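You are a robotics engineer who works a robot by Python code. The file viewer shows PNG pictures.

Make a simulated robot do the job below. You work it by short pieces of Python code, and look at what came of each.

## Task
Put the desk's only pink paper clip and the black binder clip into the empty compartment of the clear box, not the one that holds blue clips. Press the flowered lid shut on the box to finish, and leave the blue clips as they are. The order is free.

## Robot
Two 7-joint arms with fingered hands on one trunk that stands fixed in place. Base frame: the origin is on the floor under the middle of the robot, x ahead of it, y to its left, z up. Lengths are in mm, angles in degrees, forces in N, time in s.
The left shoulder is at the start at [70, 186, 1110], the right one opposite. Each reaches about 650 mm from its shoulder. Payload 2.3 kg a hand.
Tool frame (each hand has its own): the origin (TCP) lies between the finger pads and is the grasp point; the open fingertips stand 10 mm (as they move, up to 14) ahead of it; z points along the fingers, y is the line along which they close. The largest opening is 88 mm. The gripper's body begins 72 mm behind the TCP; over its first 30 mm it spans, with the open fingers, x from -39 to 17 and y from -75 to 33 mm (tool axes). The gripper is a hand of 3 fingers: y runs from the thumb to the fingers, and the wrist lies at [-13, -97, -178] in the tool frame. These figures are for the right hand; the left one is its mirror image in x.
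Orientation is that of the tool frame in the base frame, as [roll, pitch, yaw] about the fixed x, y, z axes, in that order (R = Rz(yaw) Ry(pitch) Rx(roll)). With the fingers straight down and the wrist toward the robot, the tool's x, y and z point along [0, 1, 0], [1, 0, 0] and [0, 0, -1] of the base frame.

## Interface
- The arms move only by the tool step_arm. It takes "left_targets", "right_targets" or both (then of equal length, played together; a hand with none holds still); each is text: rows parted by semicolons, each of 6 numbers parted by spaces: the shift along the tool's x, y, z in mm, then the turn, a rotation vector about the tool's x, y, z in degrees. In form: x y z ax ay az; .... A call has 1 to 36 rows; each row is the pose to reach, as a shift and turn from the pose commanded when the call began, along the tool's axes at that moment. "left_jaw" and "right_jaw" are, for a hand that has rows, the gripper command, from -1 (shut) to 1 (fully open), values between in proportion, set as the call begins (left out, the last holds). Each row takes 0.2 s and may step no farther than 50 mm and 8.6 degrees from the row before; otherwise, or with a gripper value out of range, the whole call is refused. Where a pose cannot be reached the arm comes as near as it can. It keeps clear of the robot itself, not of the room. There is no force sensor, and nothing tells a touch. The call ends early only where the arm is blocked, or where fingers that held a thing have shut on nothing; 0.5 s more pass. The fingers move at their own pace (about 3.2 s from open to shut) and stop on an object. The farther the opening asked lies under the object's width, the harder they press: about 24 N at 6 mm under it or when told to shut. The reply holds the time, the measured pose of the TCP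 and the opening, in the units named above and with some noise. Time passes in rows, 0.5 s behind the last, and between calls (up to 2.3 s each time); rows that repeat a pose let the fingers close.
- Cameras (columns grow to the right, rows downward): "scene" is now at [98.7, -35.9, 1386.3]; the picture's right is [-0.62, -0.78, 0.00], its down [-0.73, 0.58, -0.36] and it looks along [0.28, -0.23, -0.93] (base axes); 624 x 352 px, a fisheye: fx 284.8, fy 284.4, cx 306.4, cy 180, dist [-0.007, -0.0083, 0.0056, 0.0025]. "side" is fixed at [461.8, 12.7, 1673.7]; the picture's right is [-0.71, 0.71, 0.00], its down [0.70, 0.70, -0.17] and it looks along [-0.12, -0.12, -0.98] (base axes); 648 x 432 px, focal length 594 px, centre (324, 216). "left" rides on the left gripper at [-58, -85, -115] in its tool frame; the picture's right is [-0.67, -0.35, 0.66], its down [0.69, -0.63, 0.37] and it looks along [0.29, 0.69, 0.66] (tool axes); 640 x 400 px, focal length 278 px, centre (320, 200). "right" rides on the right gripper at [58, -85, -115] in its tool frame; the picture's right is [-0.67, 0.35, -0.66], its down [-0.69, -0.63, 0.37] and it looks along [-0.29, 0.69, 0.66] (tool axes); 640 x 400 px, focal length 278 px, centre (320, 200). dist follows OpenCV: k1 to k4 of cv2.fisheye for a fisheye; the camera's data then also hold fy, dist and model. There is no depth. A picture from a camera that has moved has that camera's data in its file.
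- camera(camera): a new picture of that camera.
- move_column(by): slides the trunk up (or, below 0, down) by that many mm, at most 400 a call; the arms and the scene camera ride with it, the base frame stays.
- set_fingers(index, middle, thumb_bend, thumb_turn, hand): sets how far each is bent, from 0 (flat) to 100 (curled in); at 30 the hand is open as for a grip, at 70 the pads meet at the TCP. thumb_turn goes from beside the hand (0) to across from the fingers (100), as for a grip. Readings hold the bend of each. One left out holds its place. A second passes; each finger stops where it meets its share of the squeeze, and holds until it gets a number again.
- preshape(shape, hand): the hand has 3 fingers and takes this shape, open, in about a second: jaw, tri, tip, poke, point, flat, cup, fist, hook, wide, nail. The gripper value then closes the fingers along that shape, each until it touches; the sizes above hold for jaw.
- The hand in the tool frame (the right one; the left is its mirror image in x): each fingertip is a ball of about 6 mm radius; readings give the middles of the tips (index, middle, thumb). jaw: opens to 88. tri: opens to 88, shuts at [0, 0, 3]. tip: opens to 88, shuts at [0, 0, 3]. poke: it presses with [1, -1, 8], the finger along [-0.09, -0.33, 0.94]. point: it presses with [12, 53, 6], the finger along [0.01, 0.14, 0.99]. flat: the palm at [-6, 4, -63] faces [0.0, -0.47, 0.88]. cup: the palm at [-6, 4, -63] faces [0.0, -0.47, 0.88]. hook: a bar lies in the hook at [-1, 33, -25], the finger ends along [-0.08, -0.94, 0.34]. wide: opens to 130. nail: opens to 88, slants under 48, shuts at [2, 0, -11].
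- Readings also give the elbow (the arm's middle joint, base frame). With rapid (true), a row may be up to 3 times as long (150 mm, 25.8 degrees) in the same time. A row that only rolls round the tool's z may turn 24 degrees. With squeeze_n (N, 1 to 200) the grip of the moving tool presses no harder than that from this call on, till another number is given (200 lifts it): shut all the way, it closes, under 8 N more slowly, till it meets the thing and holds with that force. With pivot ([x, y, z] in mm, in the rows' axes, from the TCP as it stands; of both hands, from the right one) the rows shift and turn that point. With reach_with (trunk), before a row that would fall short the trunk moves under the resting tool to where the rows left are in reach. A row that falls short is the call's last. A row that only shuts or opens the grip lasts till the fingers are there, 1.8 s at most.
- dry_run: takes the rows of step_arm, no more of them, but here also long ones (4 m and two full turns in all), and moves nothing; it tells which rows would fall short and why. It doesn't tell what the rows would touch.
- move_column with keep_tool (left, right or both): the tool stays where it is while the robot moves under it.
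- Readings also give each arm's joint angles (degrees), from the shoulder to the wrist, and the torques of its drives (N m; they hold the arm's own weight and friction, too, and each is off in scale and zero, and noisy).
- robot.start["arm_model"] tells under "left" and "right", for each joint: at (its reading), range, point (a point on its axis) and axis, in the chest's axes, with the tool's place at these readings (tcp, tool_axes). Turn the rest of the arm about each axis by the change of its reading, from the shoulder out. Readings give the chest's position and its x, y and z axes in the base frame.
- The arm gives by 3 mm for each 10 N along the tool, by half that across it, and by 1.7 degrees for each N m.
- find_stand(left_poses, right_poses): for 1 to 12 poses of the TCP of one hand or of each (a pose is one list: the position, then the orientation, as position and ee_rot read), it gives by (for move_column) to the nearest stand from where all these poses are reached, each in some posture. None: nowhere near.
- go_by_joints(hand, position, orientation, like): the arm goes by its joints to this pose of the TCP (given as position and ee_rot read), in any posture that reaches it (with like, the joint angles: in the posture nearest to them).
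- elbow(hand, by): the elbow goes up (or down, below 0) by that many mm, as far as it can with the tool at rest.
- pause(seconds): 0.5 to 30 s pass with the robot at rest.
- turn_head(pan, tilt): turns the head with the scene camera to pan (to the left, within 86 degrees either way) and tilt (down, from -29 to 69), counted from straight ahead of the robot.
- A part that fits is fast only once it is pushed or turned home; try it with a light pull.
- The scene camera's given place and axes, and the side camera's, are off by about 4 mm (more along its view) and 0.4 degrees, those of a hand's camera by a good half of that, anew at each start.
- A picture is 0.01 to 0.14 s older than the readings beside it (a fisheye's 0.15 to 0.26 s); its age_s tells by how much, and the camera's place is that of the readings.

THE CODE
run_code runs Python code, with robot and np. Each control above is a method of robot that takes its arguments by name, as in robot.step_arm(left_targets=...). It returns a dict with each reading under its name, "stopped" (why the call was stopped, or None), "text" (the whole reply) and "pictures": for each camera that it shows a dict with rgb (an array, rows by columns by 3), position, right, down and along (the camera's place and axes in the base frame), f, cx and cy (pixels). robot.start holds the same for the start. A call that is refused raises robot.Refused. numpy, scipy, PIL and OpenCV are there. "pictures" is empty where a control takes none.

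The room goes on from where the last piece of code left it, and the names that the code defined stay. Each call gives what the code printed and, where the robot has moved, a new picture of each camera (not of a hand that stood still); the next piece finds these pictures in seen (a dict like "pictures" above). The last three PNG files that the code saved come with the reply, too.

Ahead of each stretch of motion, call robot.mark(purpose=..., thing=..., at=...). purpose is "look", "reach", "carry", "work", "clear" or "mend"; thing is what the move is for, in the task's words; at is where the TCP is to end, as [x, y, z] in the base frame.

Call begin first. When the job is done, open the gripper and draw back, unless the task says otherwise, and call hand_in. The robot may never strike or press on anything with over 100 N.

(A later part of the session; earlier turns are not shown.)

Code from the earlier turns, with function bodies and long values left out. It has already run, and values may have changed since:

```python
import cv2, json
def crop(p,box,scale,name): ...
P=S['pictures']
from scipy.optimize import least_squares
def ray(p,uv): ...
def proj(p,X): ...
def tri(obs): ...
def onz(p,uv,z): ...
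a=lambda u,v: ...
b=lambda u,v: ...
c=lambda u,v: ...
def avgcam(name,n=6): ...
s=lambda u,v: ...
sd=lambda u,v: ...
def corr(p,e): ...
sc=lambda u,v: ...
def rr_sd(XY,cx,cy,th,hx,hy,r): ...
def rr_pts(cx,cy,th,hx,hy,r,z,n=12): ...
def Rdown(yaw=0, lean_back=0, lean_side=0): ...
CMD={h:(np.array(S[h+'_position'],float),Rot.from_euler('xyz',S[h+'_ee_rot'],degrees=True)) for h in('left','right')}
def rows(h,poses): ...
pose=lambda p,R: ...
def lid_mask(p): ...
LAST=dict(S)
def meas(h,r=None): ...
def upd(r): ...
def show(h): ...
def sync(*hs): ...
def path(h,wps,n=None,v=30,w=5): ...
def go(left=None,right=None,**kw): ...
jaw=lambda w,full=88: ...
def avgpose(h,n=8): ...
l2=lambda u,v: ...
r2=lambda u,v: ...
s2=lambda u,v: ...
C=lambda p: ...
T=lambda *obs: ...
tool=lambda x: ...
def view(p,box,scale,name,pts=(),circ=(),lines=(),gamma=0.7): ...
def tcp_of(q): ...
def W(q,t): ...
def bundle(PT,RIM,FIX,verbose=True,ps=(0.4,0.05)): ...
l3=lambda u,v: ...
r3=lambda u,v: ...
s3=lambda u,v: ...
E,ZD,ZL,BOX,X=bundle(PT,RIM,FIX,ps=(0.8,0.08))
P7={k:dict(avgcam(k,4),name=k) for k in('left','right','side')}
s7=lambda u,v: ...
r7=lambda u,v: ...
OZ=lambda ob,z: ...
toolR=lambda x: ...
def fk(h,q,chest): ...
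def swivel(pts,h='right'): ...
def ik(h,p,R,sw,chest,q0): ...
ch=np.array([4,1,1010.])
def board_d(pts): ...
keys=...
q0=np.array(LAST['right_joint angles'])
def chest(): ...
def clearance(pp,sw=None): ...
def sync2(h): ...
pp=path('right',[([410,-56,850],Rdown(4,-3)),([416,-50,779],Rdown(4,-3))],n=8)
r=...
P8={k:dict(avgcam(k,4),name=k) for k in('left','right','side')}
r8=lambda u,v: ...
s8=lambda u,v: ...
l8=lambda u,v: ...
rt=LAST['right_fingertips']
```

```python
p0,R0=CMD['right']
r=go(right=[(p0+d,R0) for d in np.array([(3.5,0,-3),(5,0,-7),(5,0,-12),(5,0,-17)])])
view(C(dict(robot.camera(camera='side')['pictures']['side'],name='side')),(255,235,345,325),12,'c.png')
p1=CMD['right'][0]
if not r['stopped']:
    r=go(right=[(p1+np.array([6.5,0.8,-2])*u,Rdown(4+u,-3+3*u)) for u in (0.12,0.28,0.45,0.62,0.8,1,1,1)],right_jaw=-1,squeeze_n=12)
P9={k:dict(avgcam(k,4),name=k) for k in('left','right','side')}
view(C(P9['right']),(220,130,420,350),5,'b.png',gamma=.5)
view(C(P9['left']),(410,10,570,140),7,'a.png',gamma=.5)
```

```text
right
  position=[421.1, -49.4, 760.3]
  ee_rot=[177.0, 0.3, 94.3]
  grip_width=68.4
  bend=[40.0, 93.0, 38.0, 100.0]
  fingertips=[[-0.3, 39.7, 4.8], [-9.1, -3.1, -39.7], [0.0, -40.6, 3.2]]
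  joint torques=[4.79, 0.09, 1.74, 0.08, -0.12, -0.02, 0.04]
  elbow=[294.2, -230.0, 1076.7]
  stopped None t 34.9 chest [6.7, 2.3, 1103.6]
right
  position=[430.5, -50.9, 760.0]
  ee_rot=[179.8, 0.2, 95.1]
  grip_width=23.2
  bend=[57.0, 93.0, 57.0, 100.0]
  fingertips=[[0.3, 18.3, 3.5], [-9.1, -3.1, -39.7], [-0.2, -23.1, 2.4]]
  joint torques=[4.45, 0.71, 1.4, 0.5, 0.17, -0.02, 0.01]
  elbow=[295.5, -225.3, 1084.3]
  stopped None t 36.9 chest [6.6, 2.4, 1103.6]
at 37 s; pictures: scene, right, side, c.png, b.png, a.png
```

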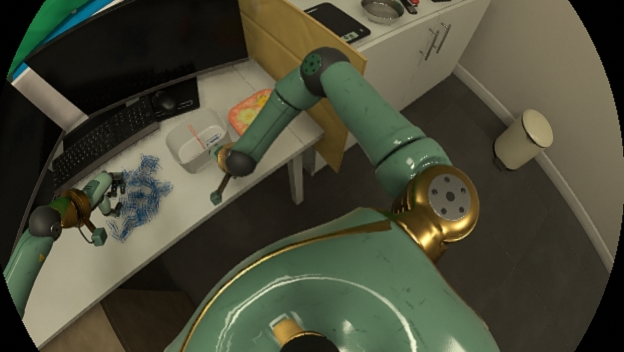

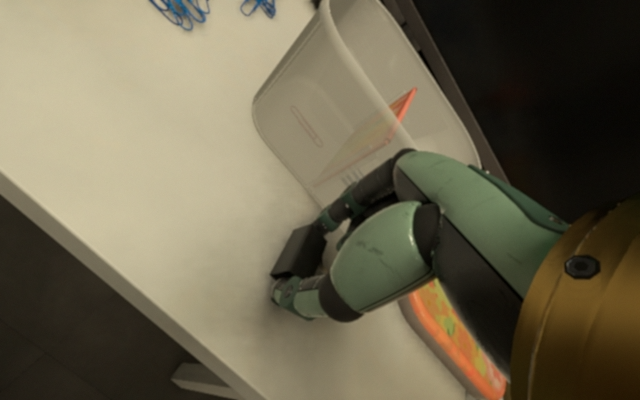

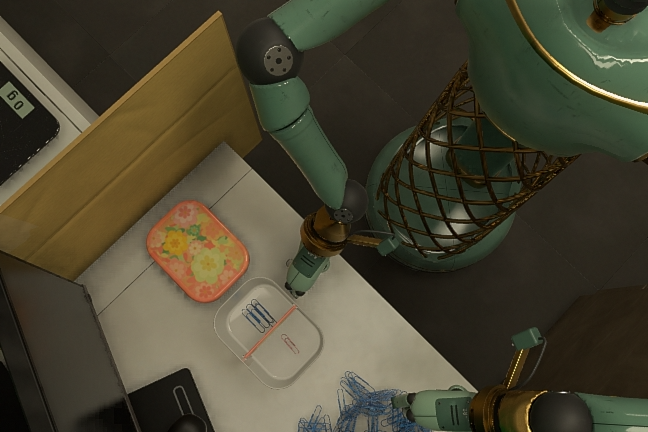

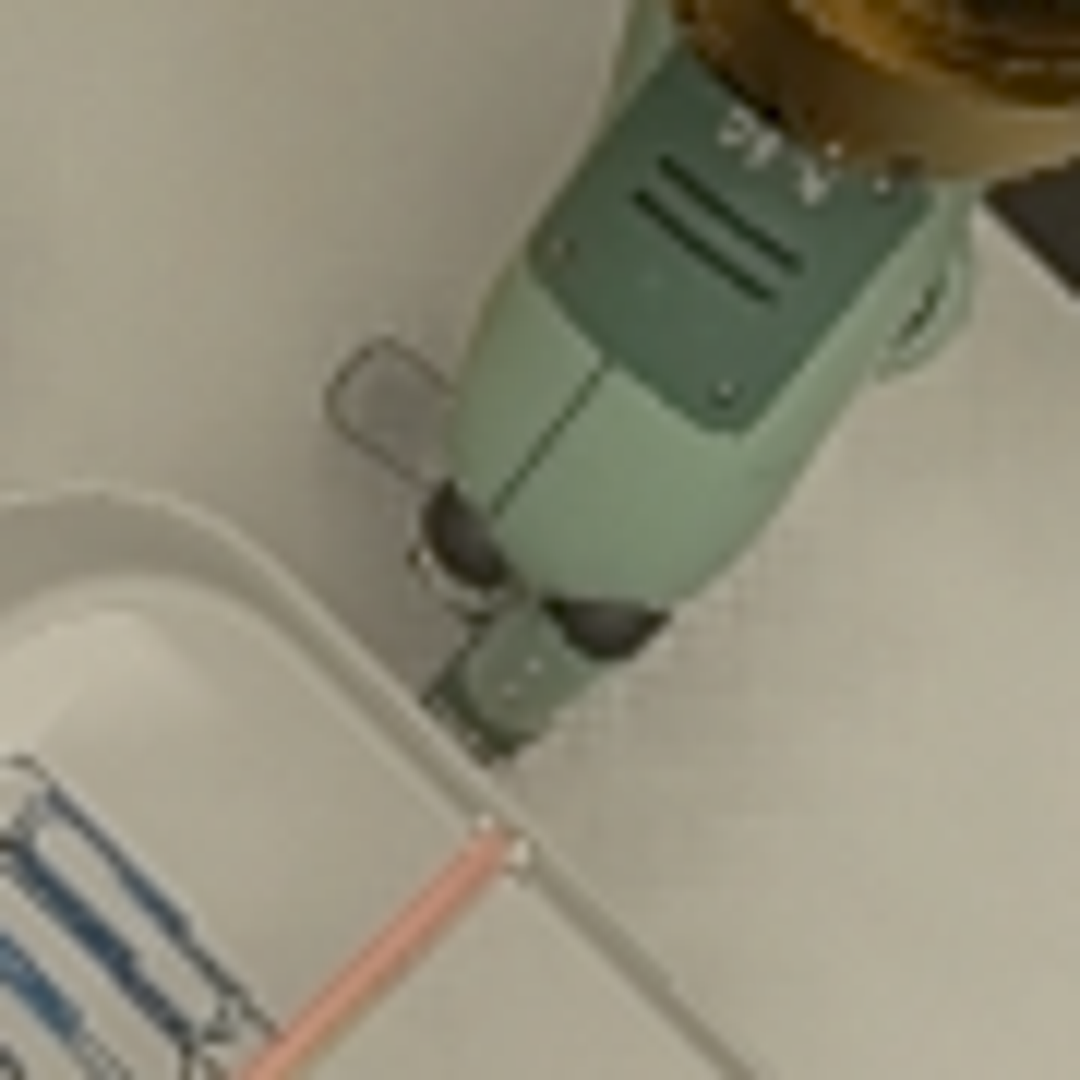

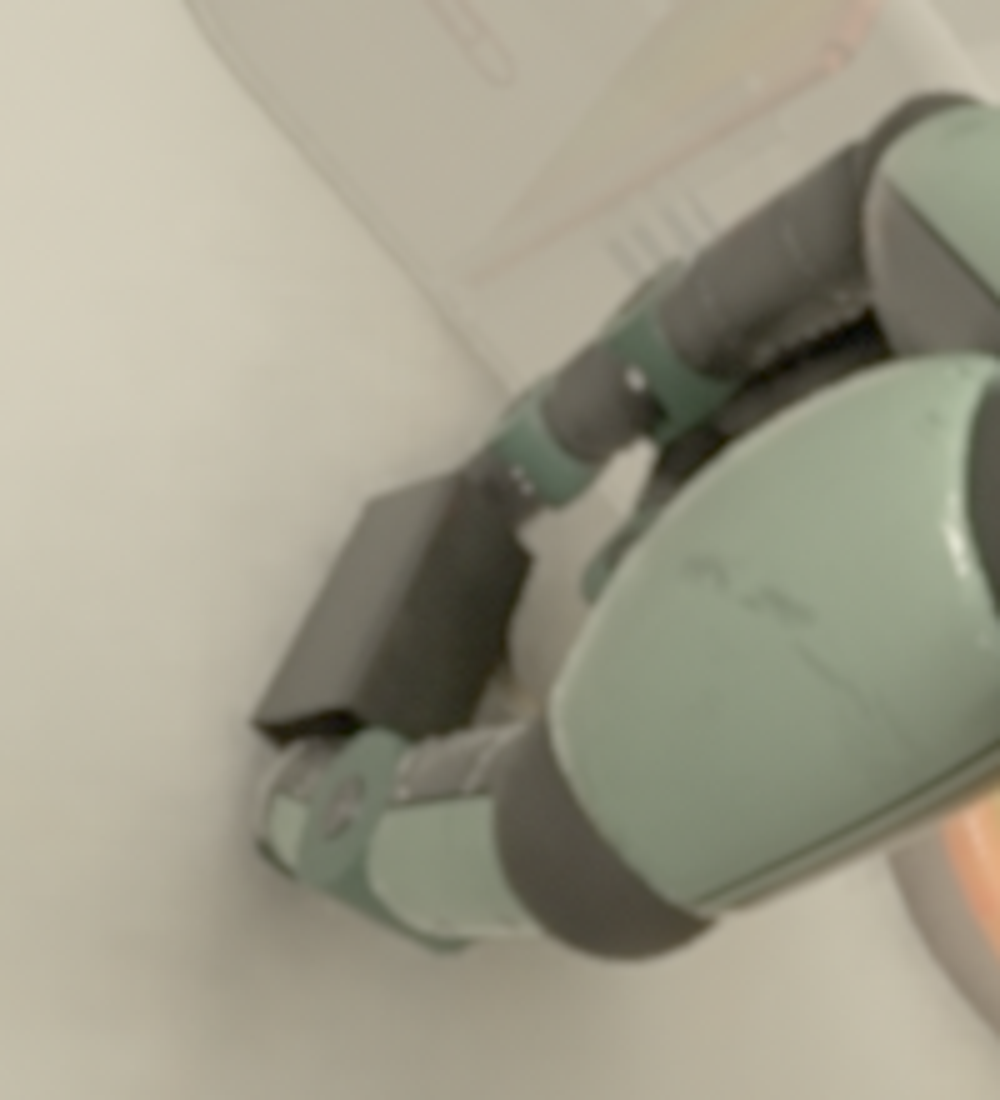

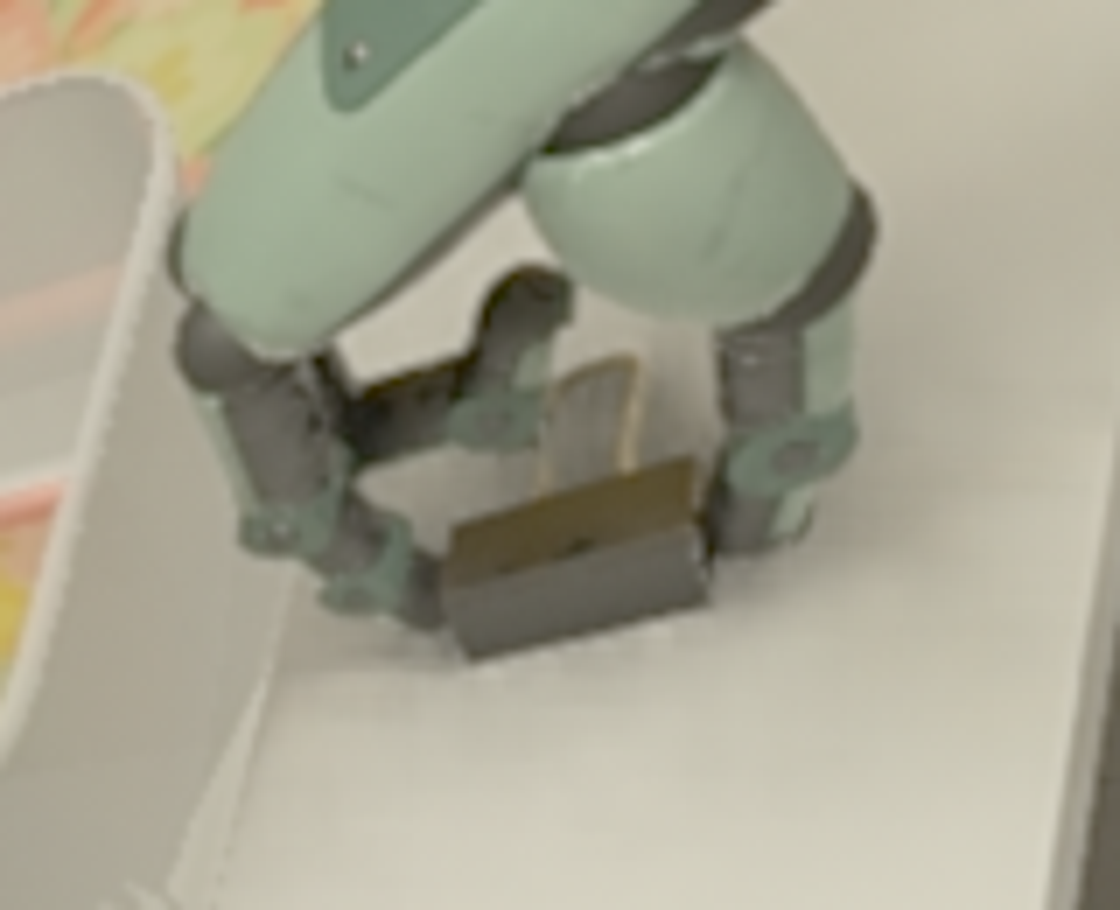

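```python
pr,Rr=tcp_of(P9['right']); print(pr)
l9=lambda u,v:(P9['left'],np.array([410+u/7,10+v/7]))
for u in[(878,230),(858,430),(177,345),(240,520),(425,595),(735,520)]:
    o,d=ray(C(P9['left']),l9(*u)[1]); o=toolR(o); d=Rr.inv().apply(d); print(u,[o+d*(xx-o[0])/d[0] for xx in(0,5,10)])
print('handle',toolR(OZ(l9(600,362),752.5)),'spine',toolR(OZ(l9(590,632),750.5)))
from scipy.ndimage import map_coordinates, gaussian_filter
def ortho(p,z,x0,x1,y0,y1,res=0.25):
    xs=np.arange(x1,x0,-res); ys=np.arange(y1,y0,-res); XX,YY=np.meshgrid(xs,ys,indexing='ij')
    uv=proj(C(p),np.stack([XX.ravel(),YY.ravel(),np.full(XX.size,z)],1))-0.5
    return cv2.remap(np.asarray(p['rgb'],np.float32),uv[:,0].reshape(XX.shape).astype(np.float32),uv[:,1].reshape(XX.shape).astype(np.float32),cv2.INTER_CUBIC)
def boxshift(pa,pb,maskf=None):
    XX,YY=np.meshgrid(np.arange(480,582,1.),np.arange(-108,52,1.)); Q=np.stack([XX.ravel(),YY.ravel()],1)
    Q=Q[rr_sd(Q,*BOX[:6])<5]
    if maskf: Q=Q[maskf(Q)]
    def hp(p):
        g=np.log(np.asarray(p['rgb'])[...,1]+5.); return gaussian_filter(g,0.8)-gaussian_filter(g,4)
    A,B=hp(pa),hp(pb)
    def samp(I,p,Q): uv=proj(C(p),np.c_[Q,np.full(len(Q),815)])-.5; return map_coordinates(I,[uv[:,1],uv[:,0]],order=1)
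    a0=samp(A,pa,Q)
    def f(x):
        t=np.radians(x[2]); M=np.array([[np.cos(t),-np.sin(t)],[np.sin(t),np.cos(t)]])
        return samp(B,pb,(Q-BOX[:2])@M.T+BOX[:2]+x[:2])-a0
    return min((least_squares(f,x0,diff_step=None,loss='soft_l1',f_scale=.03) for x0 in([0,0,0],[4,0,0])),key=lambda o:o.cost).x
print('box shift',boxshift(P7['side'],P9['side']))
```

```text
[428.2  -50.61 761.75]
(878, 230) [array([ -0.  , -42.68, -38.55]), array([  5.  , -43.33, -43.44]), array([ 10.  , -43.99, -48.32])]
(858, 430) [array([  0.  , -37.08,  -5.47]), array([  5.  , -37.86, -11.07]), array([ 10.  , -38.64, -16.66])]
(177, 345) [array([  0.  ,  34.01, -58.31]), array([  5.  ,  31.7 , -62.77]), array([ 10.  ,  29.39, -67.23])]
(240, 520) [array([ -0.  ,  37.85, -21.63]), array([  5.  ,  35.45, -26.88]), array([ 10.  ,  33.06, -32.13])]
(425, 595) [array([ 0.  , 18.79,  5.67]), array([ 5.  , 16.81, -0.17]), array([10.  , 14.82, -6.01])]
(735, 520) [array([  0.  , -21.68,   6.12]), array([  5.  , -22.79,   0.27]), array([ 10.  , -23.91,  -5.57])]
handle [-40.17  -1.7    9.29] spine [ 9.87 -3.31 11.21]
box shift [2.9  0.12 0.47]
at 37 s; pictures: none, as the robot has not moved
```

```python
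robot.mark(purpose='carry',thing='black binder clip',at=[524,19,770])
p0,R0=CMD['right']
pp=path('right',[(p0+[-4,1,20],R0),([428,-42,838],Rdown(4,0,1)),([470,-10,864],Rdown(2,0,4)),([516,16,858],Rdown(0,0,6)),([524,19,840],Rdown(0,0,6))],n=14)
print(robot.dry_run(right_targets=rows('right',pp+[([524,19,770],Rdown(0,0,6))]))['text'])
if clearance(pp)>65: r=go(right=pp)
P10={k:dict(avgcam(k,4),name=k) for k in('left','right','side')}
print(tcp_of(P10['right'])[0])
view(C(P10['right']),(150,130,450,400),4,'b.png',gamma=.5)
view(C(P10['left']),(300,0,480,180),6,'a.png',gamma=.5)
view(C(P10['side']),(200,250,350,400),7,'c.png')
```

```text
every row is in reach
right fingertips at the last pose, as now bent (base frame): [[543.0, 19.0, 766.0], [521.0, 7.0, 808.0], [501.0, 19.0, 767.0]]
swivel 58 clear [86, 87, 89, 94, 100, 107, 115, 123, 130, 137, 144, 149, 151, 153]
right
  position=[524.9, 18.1, 838.1]
  ee_rot=[-180.0, -6.2, 90.0]
  grip_width=22.5
  bend=[59.0, 100.0, 56.0, 100.0]
  fingertips=[[0.0, 17.8, 4.1], [-8.8, -1.5, -49.2], [0.5, -22.3, 2.8]]
  joint torques=[6.94, 0.89, 2.17, -0.67, -0.01, -0.06, 0.01]
  elbow=[299.9, -164.8, 1103.1]
  stopped None t 40.9 chest [5.2, 1.4, 1101.2]
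[524.12  15.78 839.9 ]
at 41 s; pictures: scene, right, side, b.png, a.png, c.png
```

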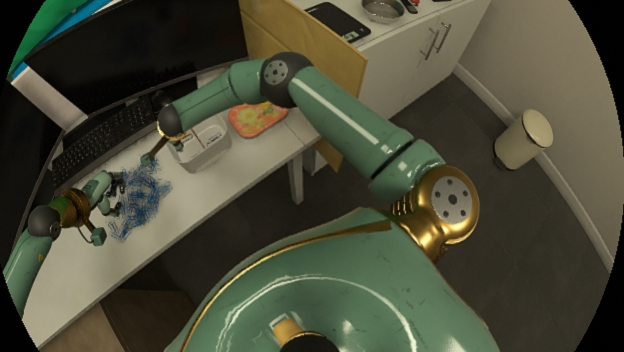

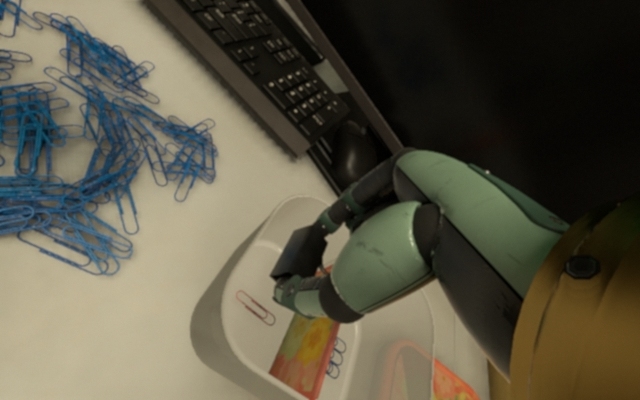

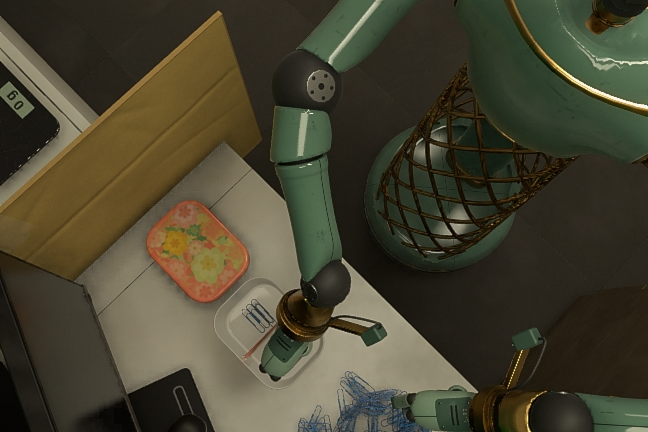

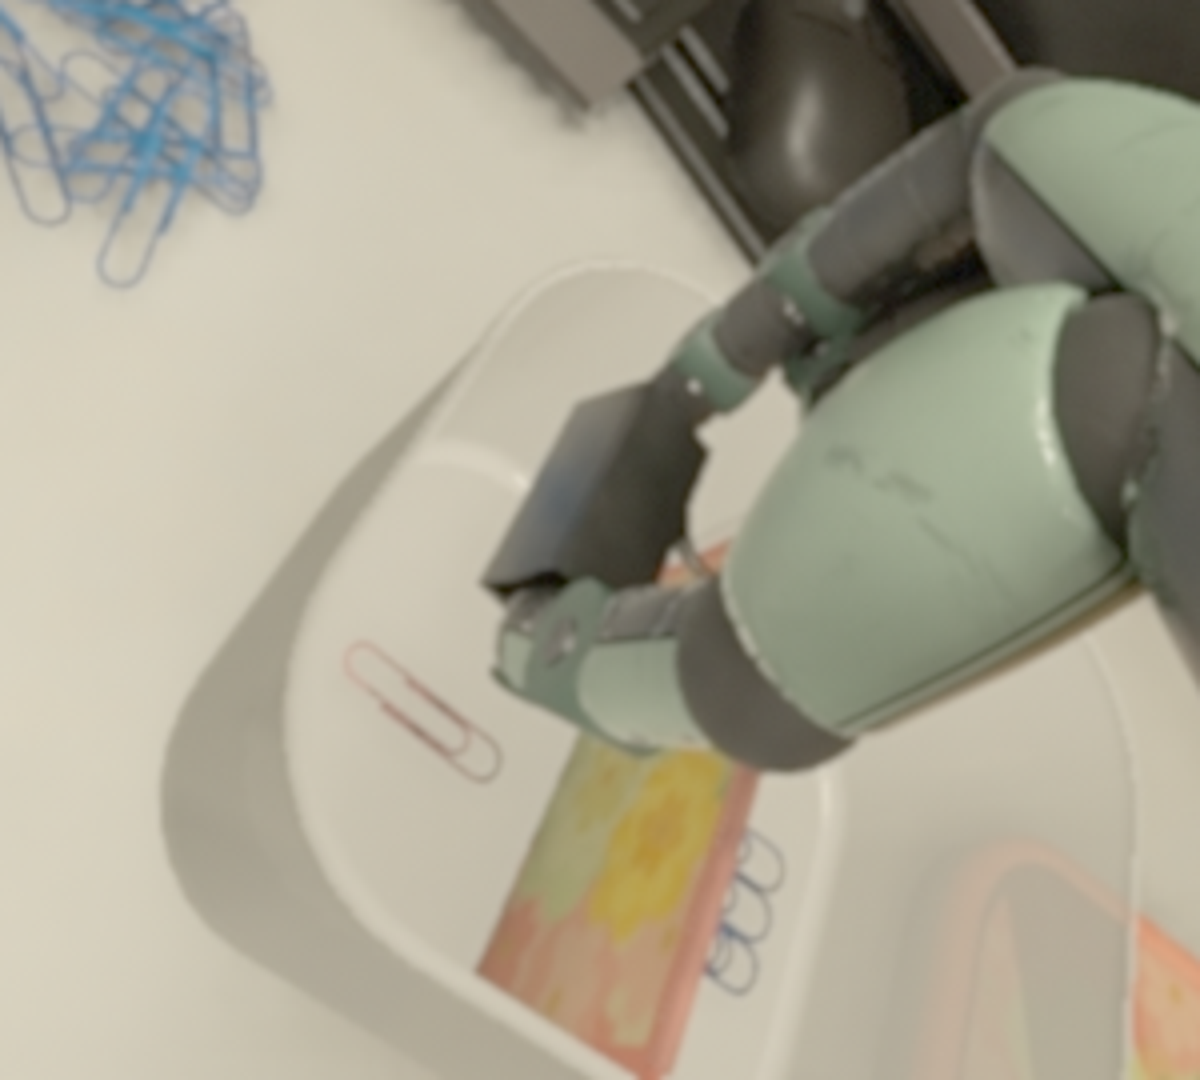

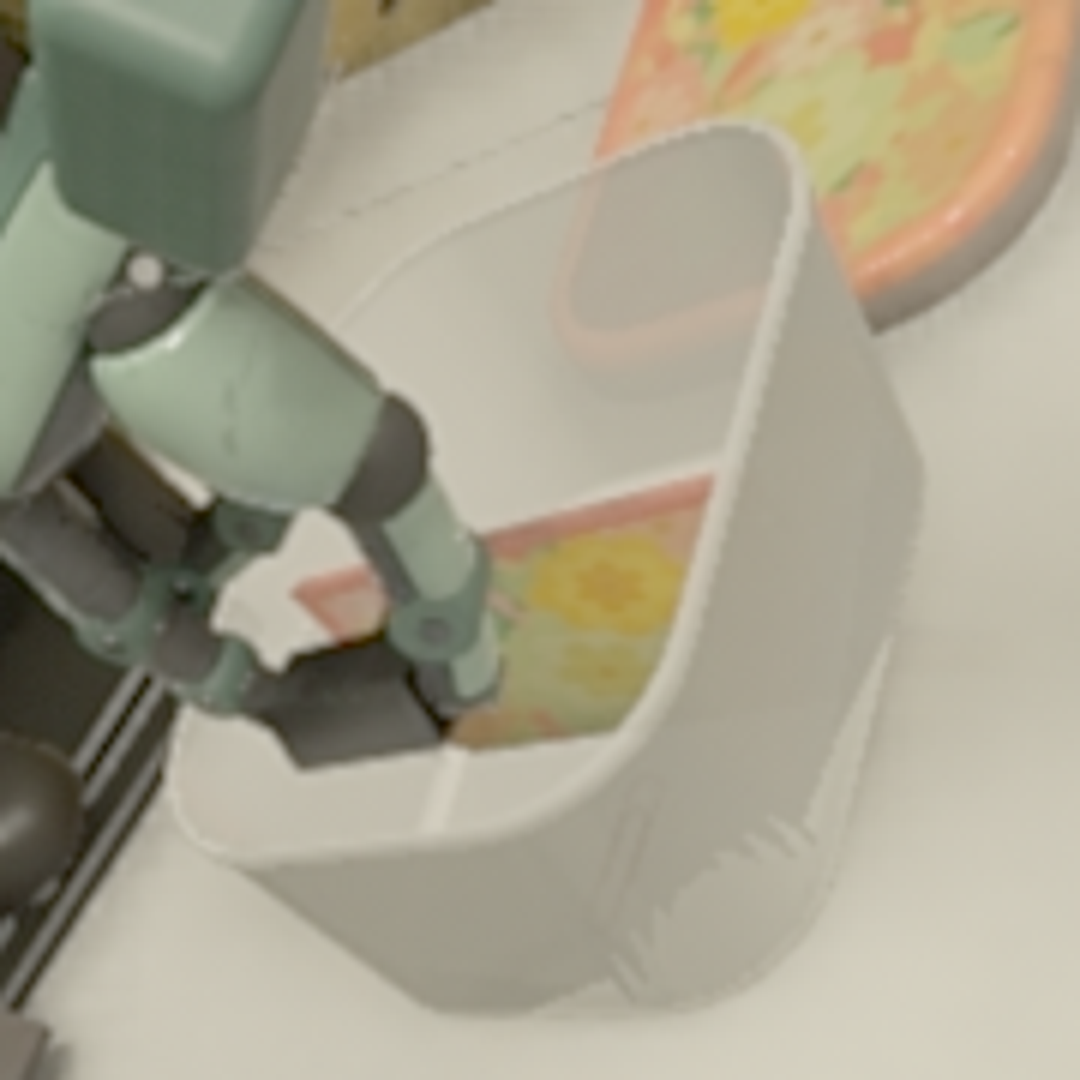

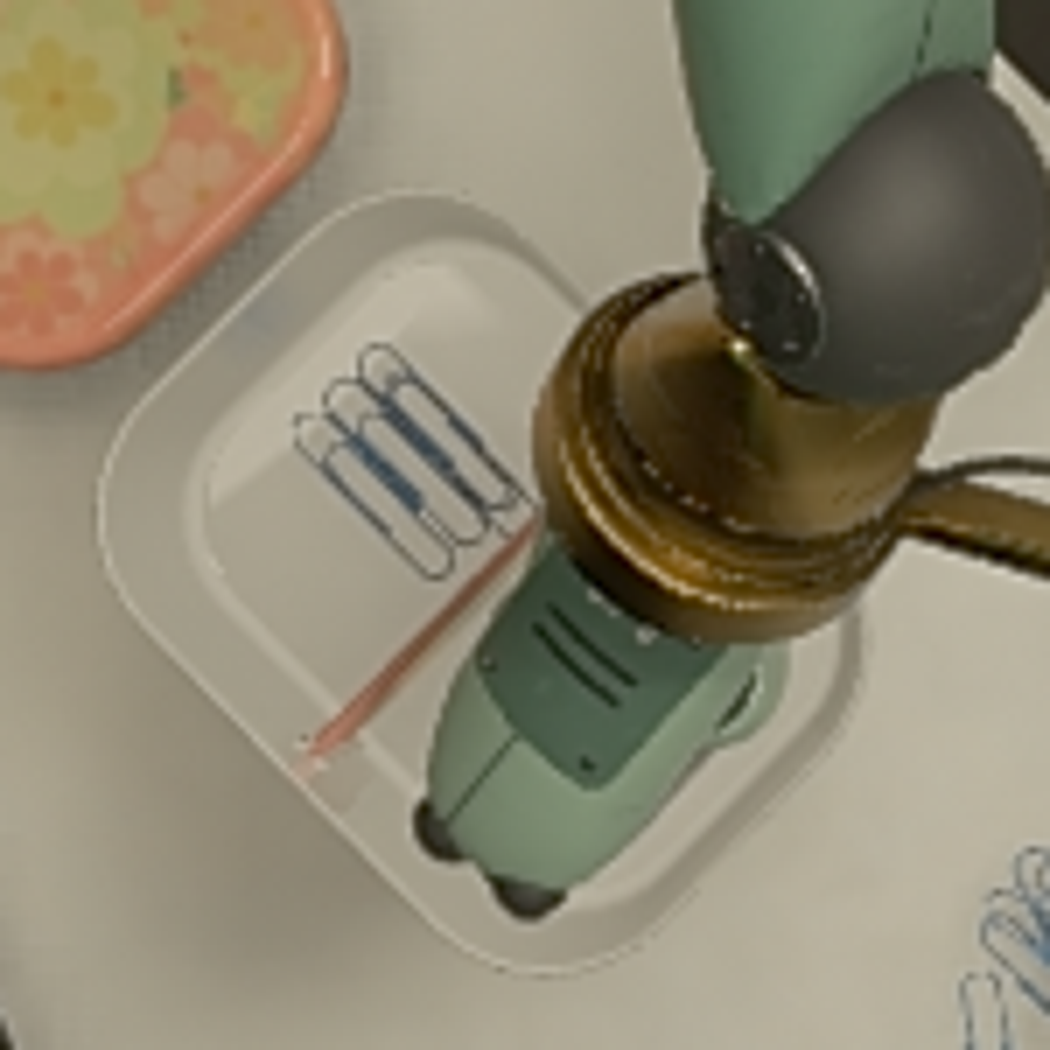

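```python
pp=path('right',[([523.5,21.5,822],Rdown(0,0,6)),([523,21,770.5],Rdown(0,0,6))],n=7)
r=go(right=pp)
P11={k:dict(avgcam(k,4),name=k) for k in('left','right','side')}
print(tcp_of(P11['right'])[0])
view(C(P11['right']),(150,130,450,400),4,'b.png',gamma=.5)
view(C(P11['left']),(300,0,480,180),6,'a.png',gamma=.5)
view(C(P11['side']),(200,250,350,400),7,'c.png')
```

```text
right
  position=[523.9, 20.2, 770.0]
  ee_rot=[-180.0, -6.1, 90.1]
  grip_width=22.5
  bend=[59.0, 100.0, 56.0, 100.0]
  fingertips=[[0.0, 17.8, 4.1], [-8.8, -1.5, -49.2], [0.5, -22.3, 2.8]]
  joint torques=[6.08, -0.33, 1.81, -1.03, 0.0, -0.2, 0.02]
  elbow=[288.0, -140.4, 1051.4]
  stopped None t 42.8 chest [5.2, 1.5, 1101.2]
[522.92  19.96 771.06]
at 43 s; pictures: scene, right, side, b.png, a.png, c.png
```

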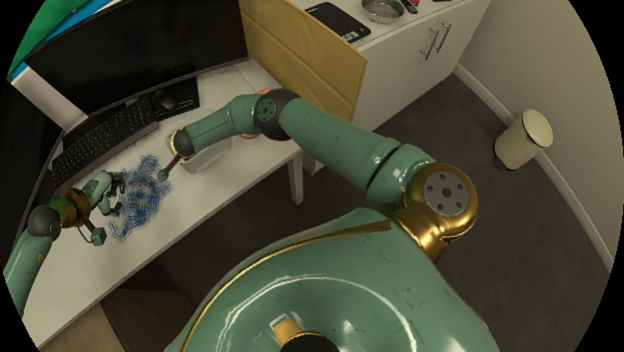

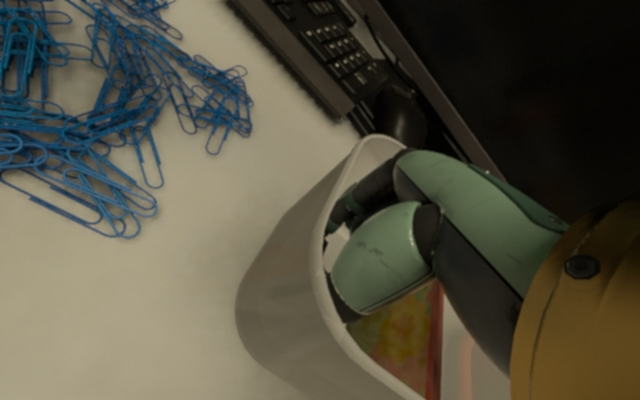

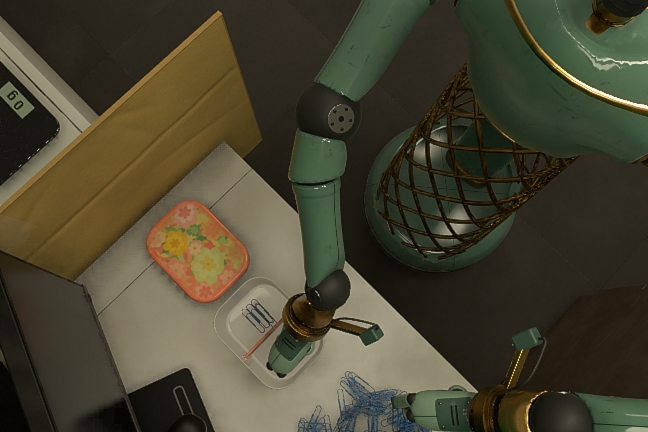

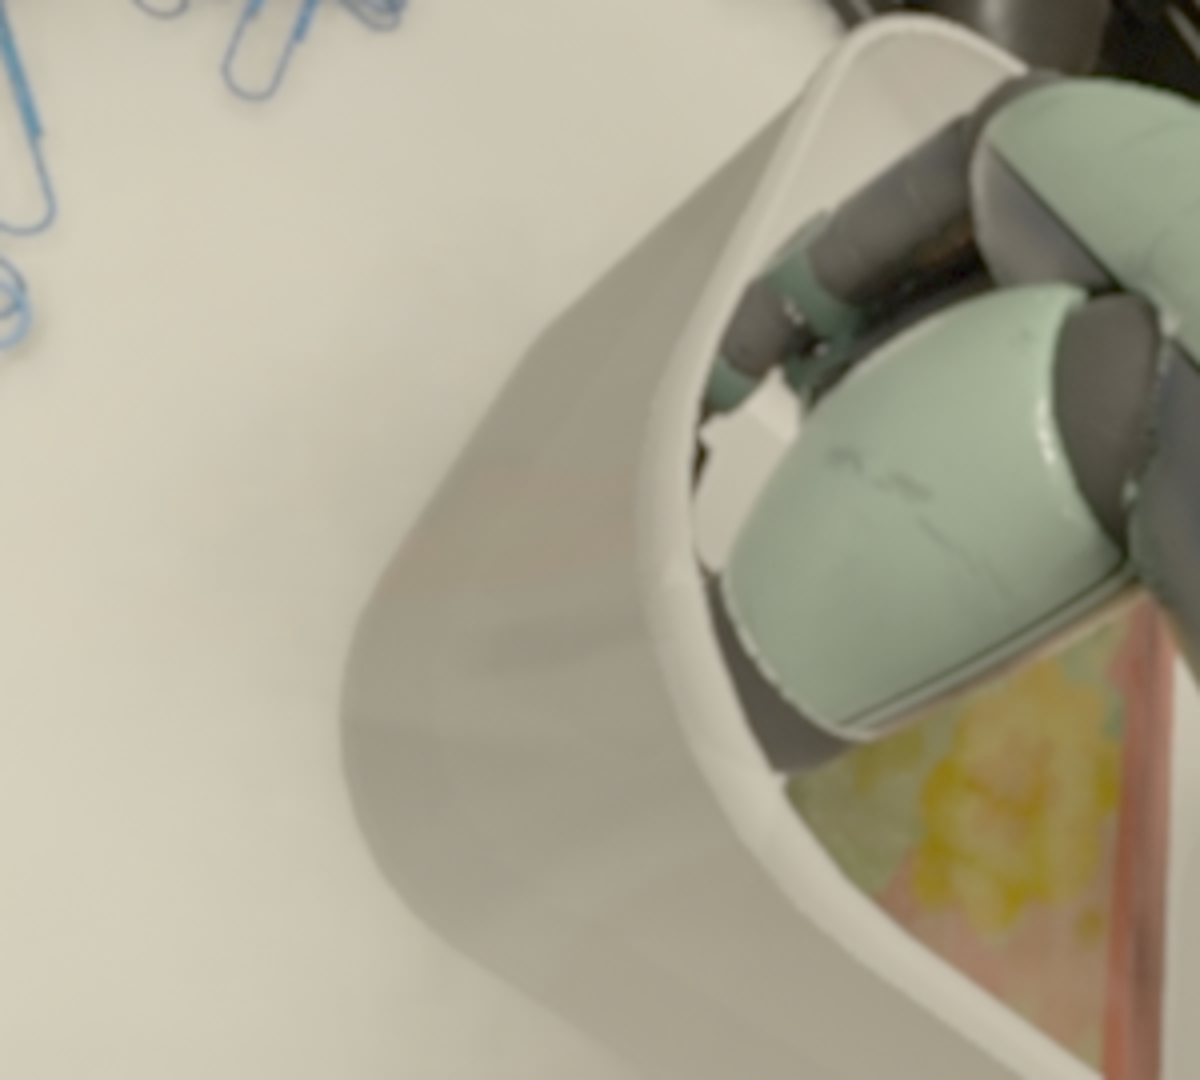

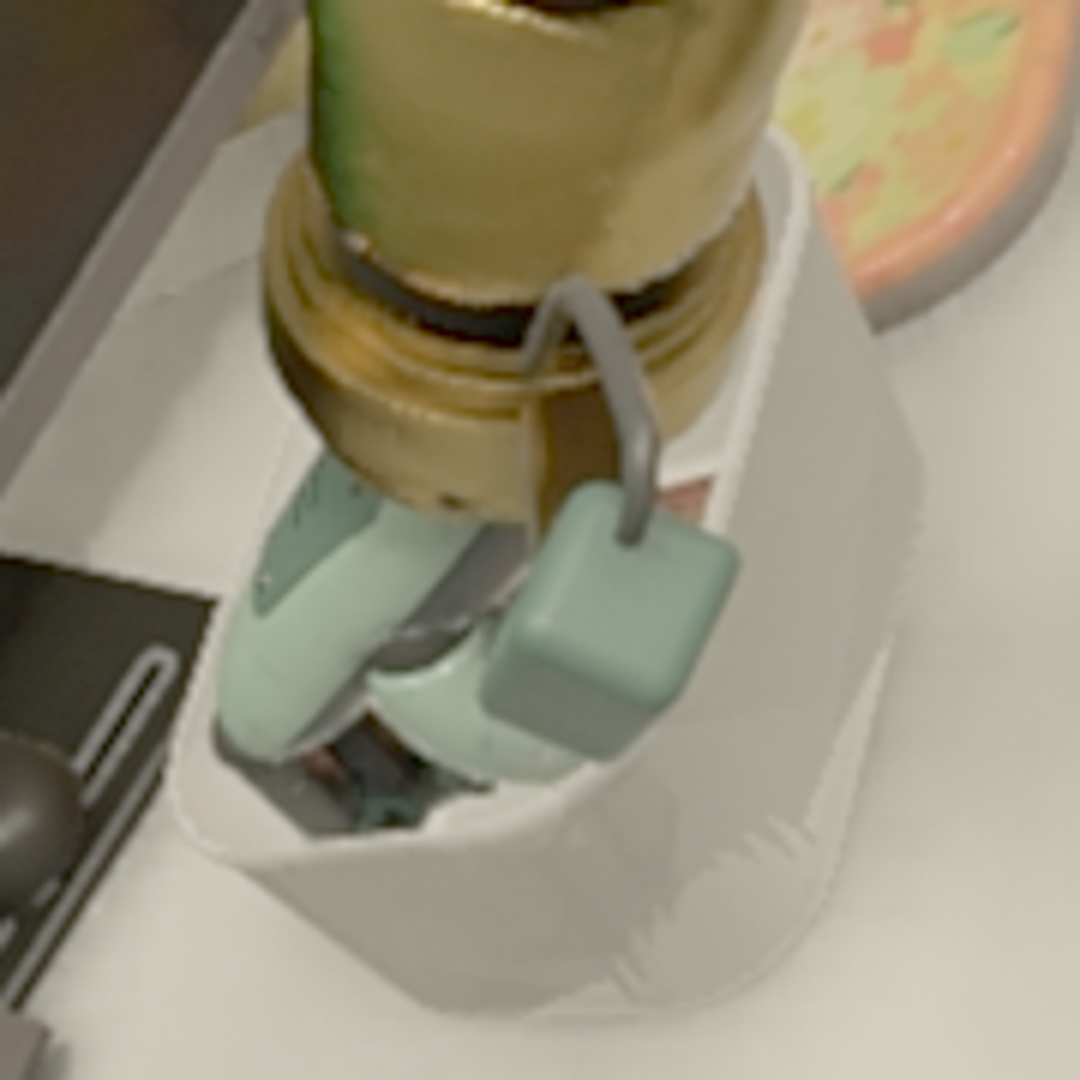

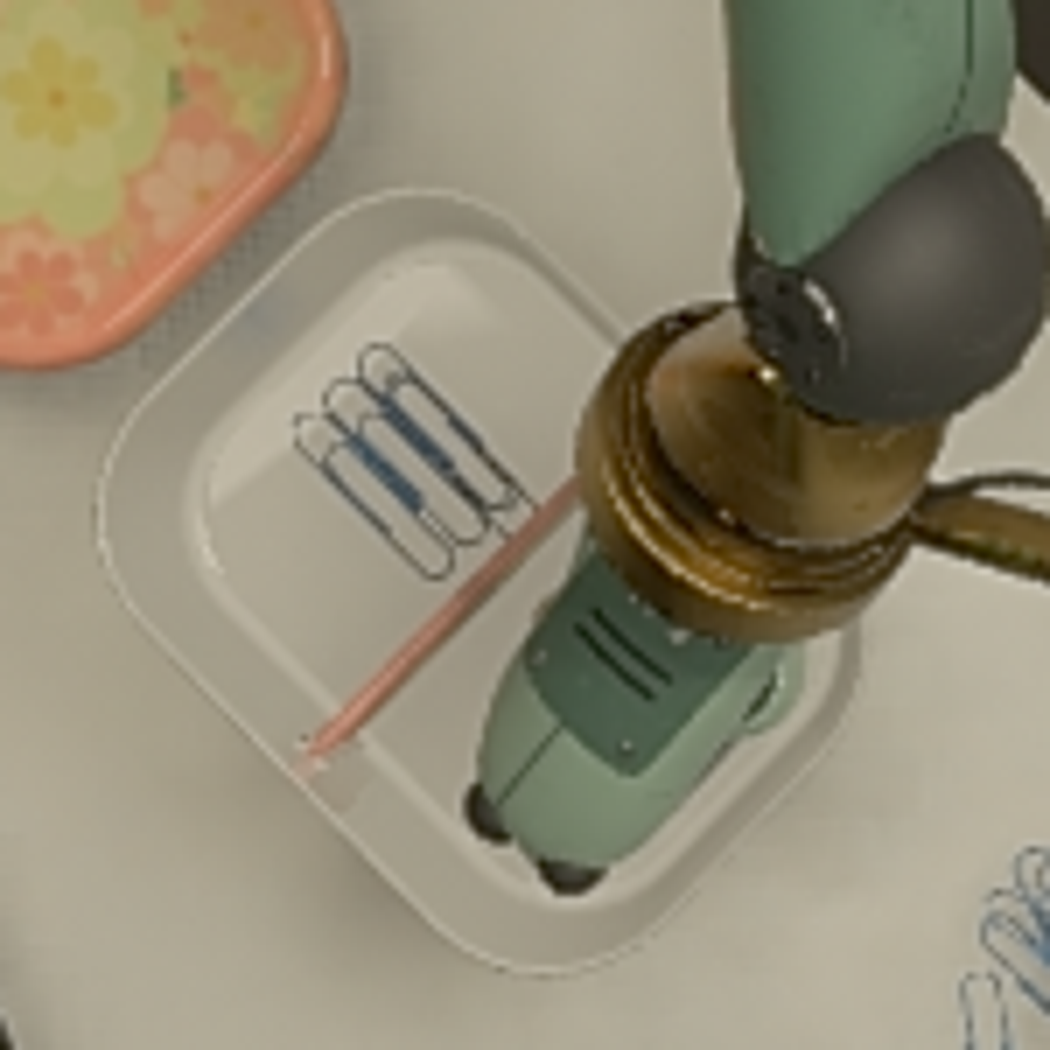

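```python
robot.mark(purpose='clear',thing='black binder clip',at=[520,-100,875])
p0,R0=CMD['right']
r=go(right=[(p0+[0,0,-2],R0)]*4,right_jaw=jaw(42))
pp=path('right',[([523,16,835],Rdown(0,0,5)),([522,-15,868],Rdown(0,0,2)),([520,-100,875],Rdown(0))],n=10)
if LAST['right_grip_width']>36 and clearance(pp)>65: r=go(right=pp)
P12={k:dict(avgcam(k,6),name=k) for k in P}
print(tcp_of(P12['right'])[0])
view(C(P12['right']),(80,20,380,300),4,'b.png',gamma=.7)
view(C(P12['left']),(310,0,500,180),6,'a.png',gamma=.7)
view(C(P12['side']),(200,250,350,400),7,'c.png')
```

```text
right
  position=[523.8, 20.7, 767.3]
  ee_rot=[-180.0, -6.1, 90.0]
  grip_width=40.3
  bend=[50.0, 93.0, 51.0, 100.0]
  fingertips=[[0.0, 26.9, 4.4], [-8.3, -3.1, -40.0], [0.2, -27.9, 3.2]]
  joint torques=[6.72, -0.26, 1.49, -0.74, -0.09, -0.1, 0.05]
  elbow=[292.4, -144.1, 1051.5]
  stopped None t 44.6 chest [5.1, 1.6, 1101.2]
swivel 59 clear [164, 159, 154, 151, 143, 131, 119, 109, 101, 97]
right
  position=[519.8, -99.5, 877.4]
  ee_rot=[180.0, 0.1, 90.1]
  grip_width=40.3
  bend=[50.0, 93.0, 52.0, 100.0]
  fingertips=[[0.0, 26.9, 4.4], [-8.3, -3.1, -40.0], [0.2, -27.9, 3.2]]
  joint torques=[5.91, 0.03, 2.44, -0.97, -0.06, -0.17, 0.03]
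  elbow=[284.9, -250.7, 1146.9]
  stopped None t 47.6 chest [6.3, 0.2, 1100.2]
[ 519.94 -100.7   877.55]
at 48 s; pictures: scene, right, side, b.png, a.png, c.png
```

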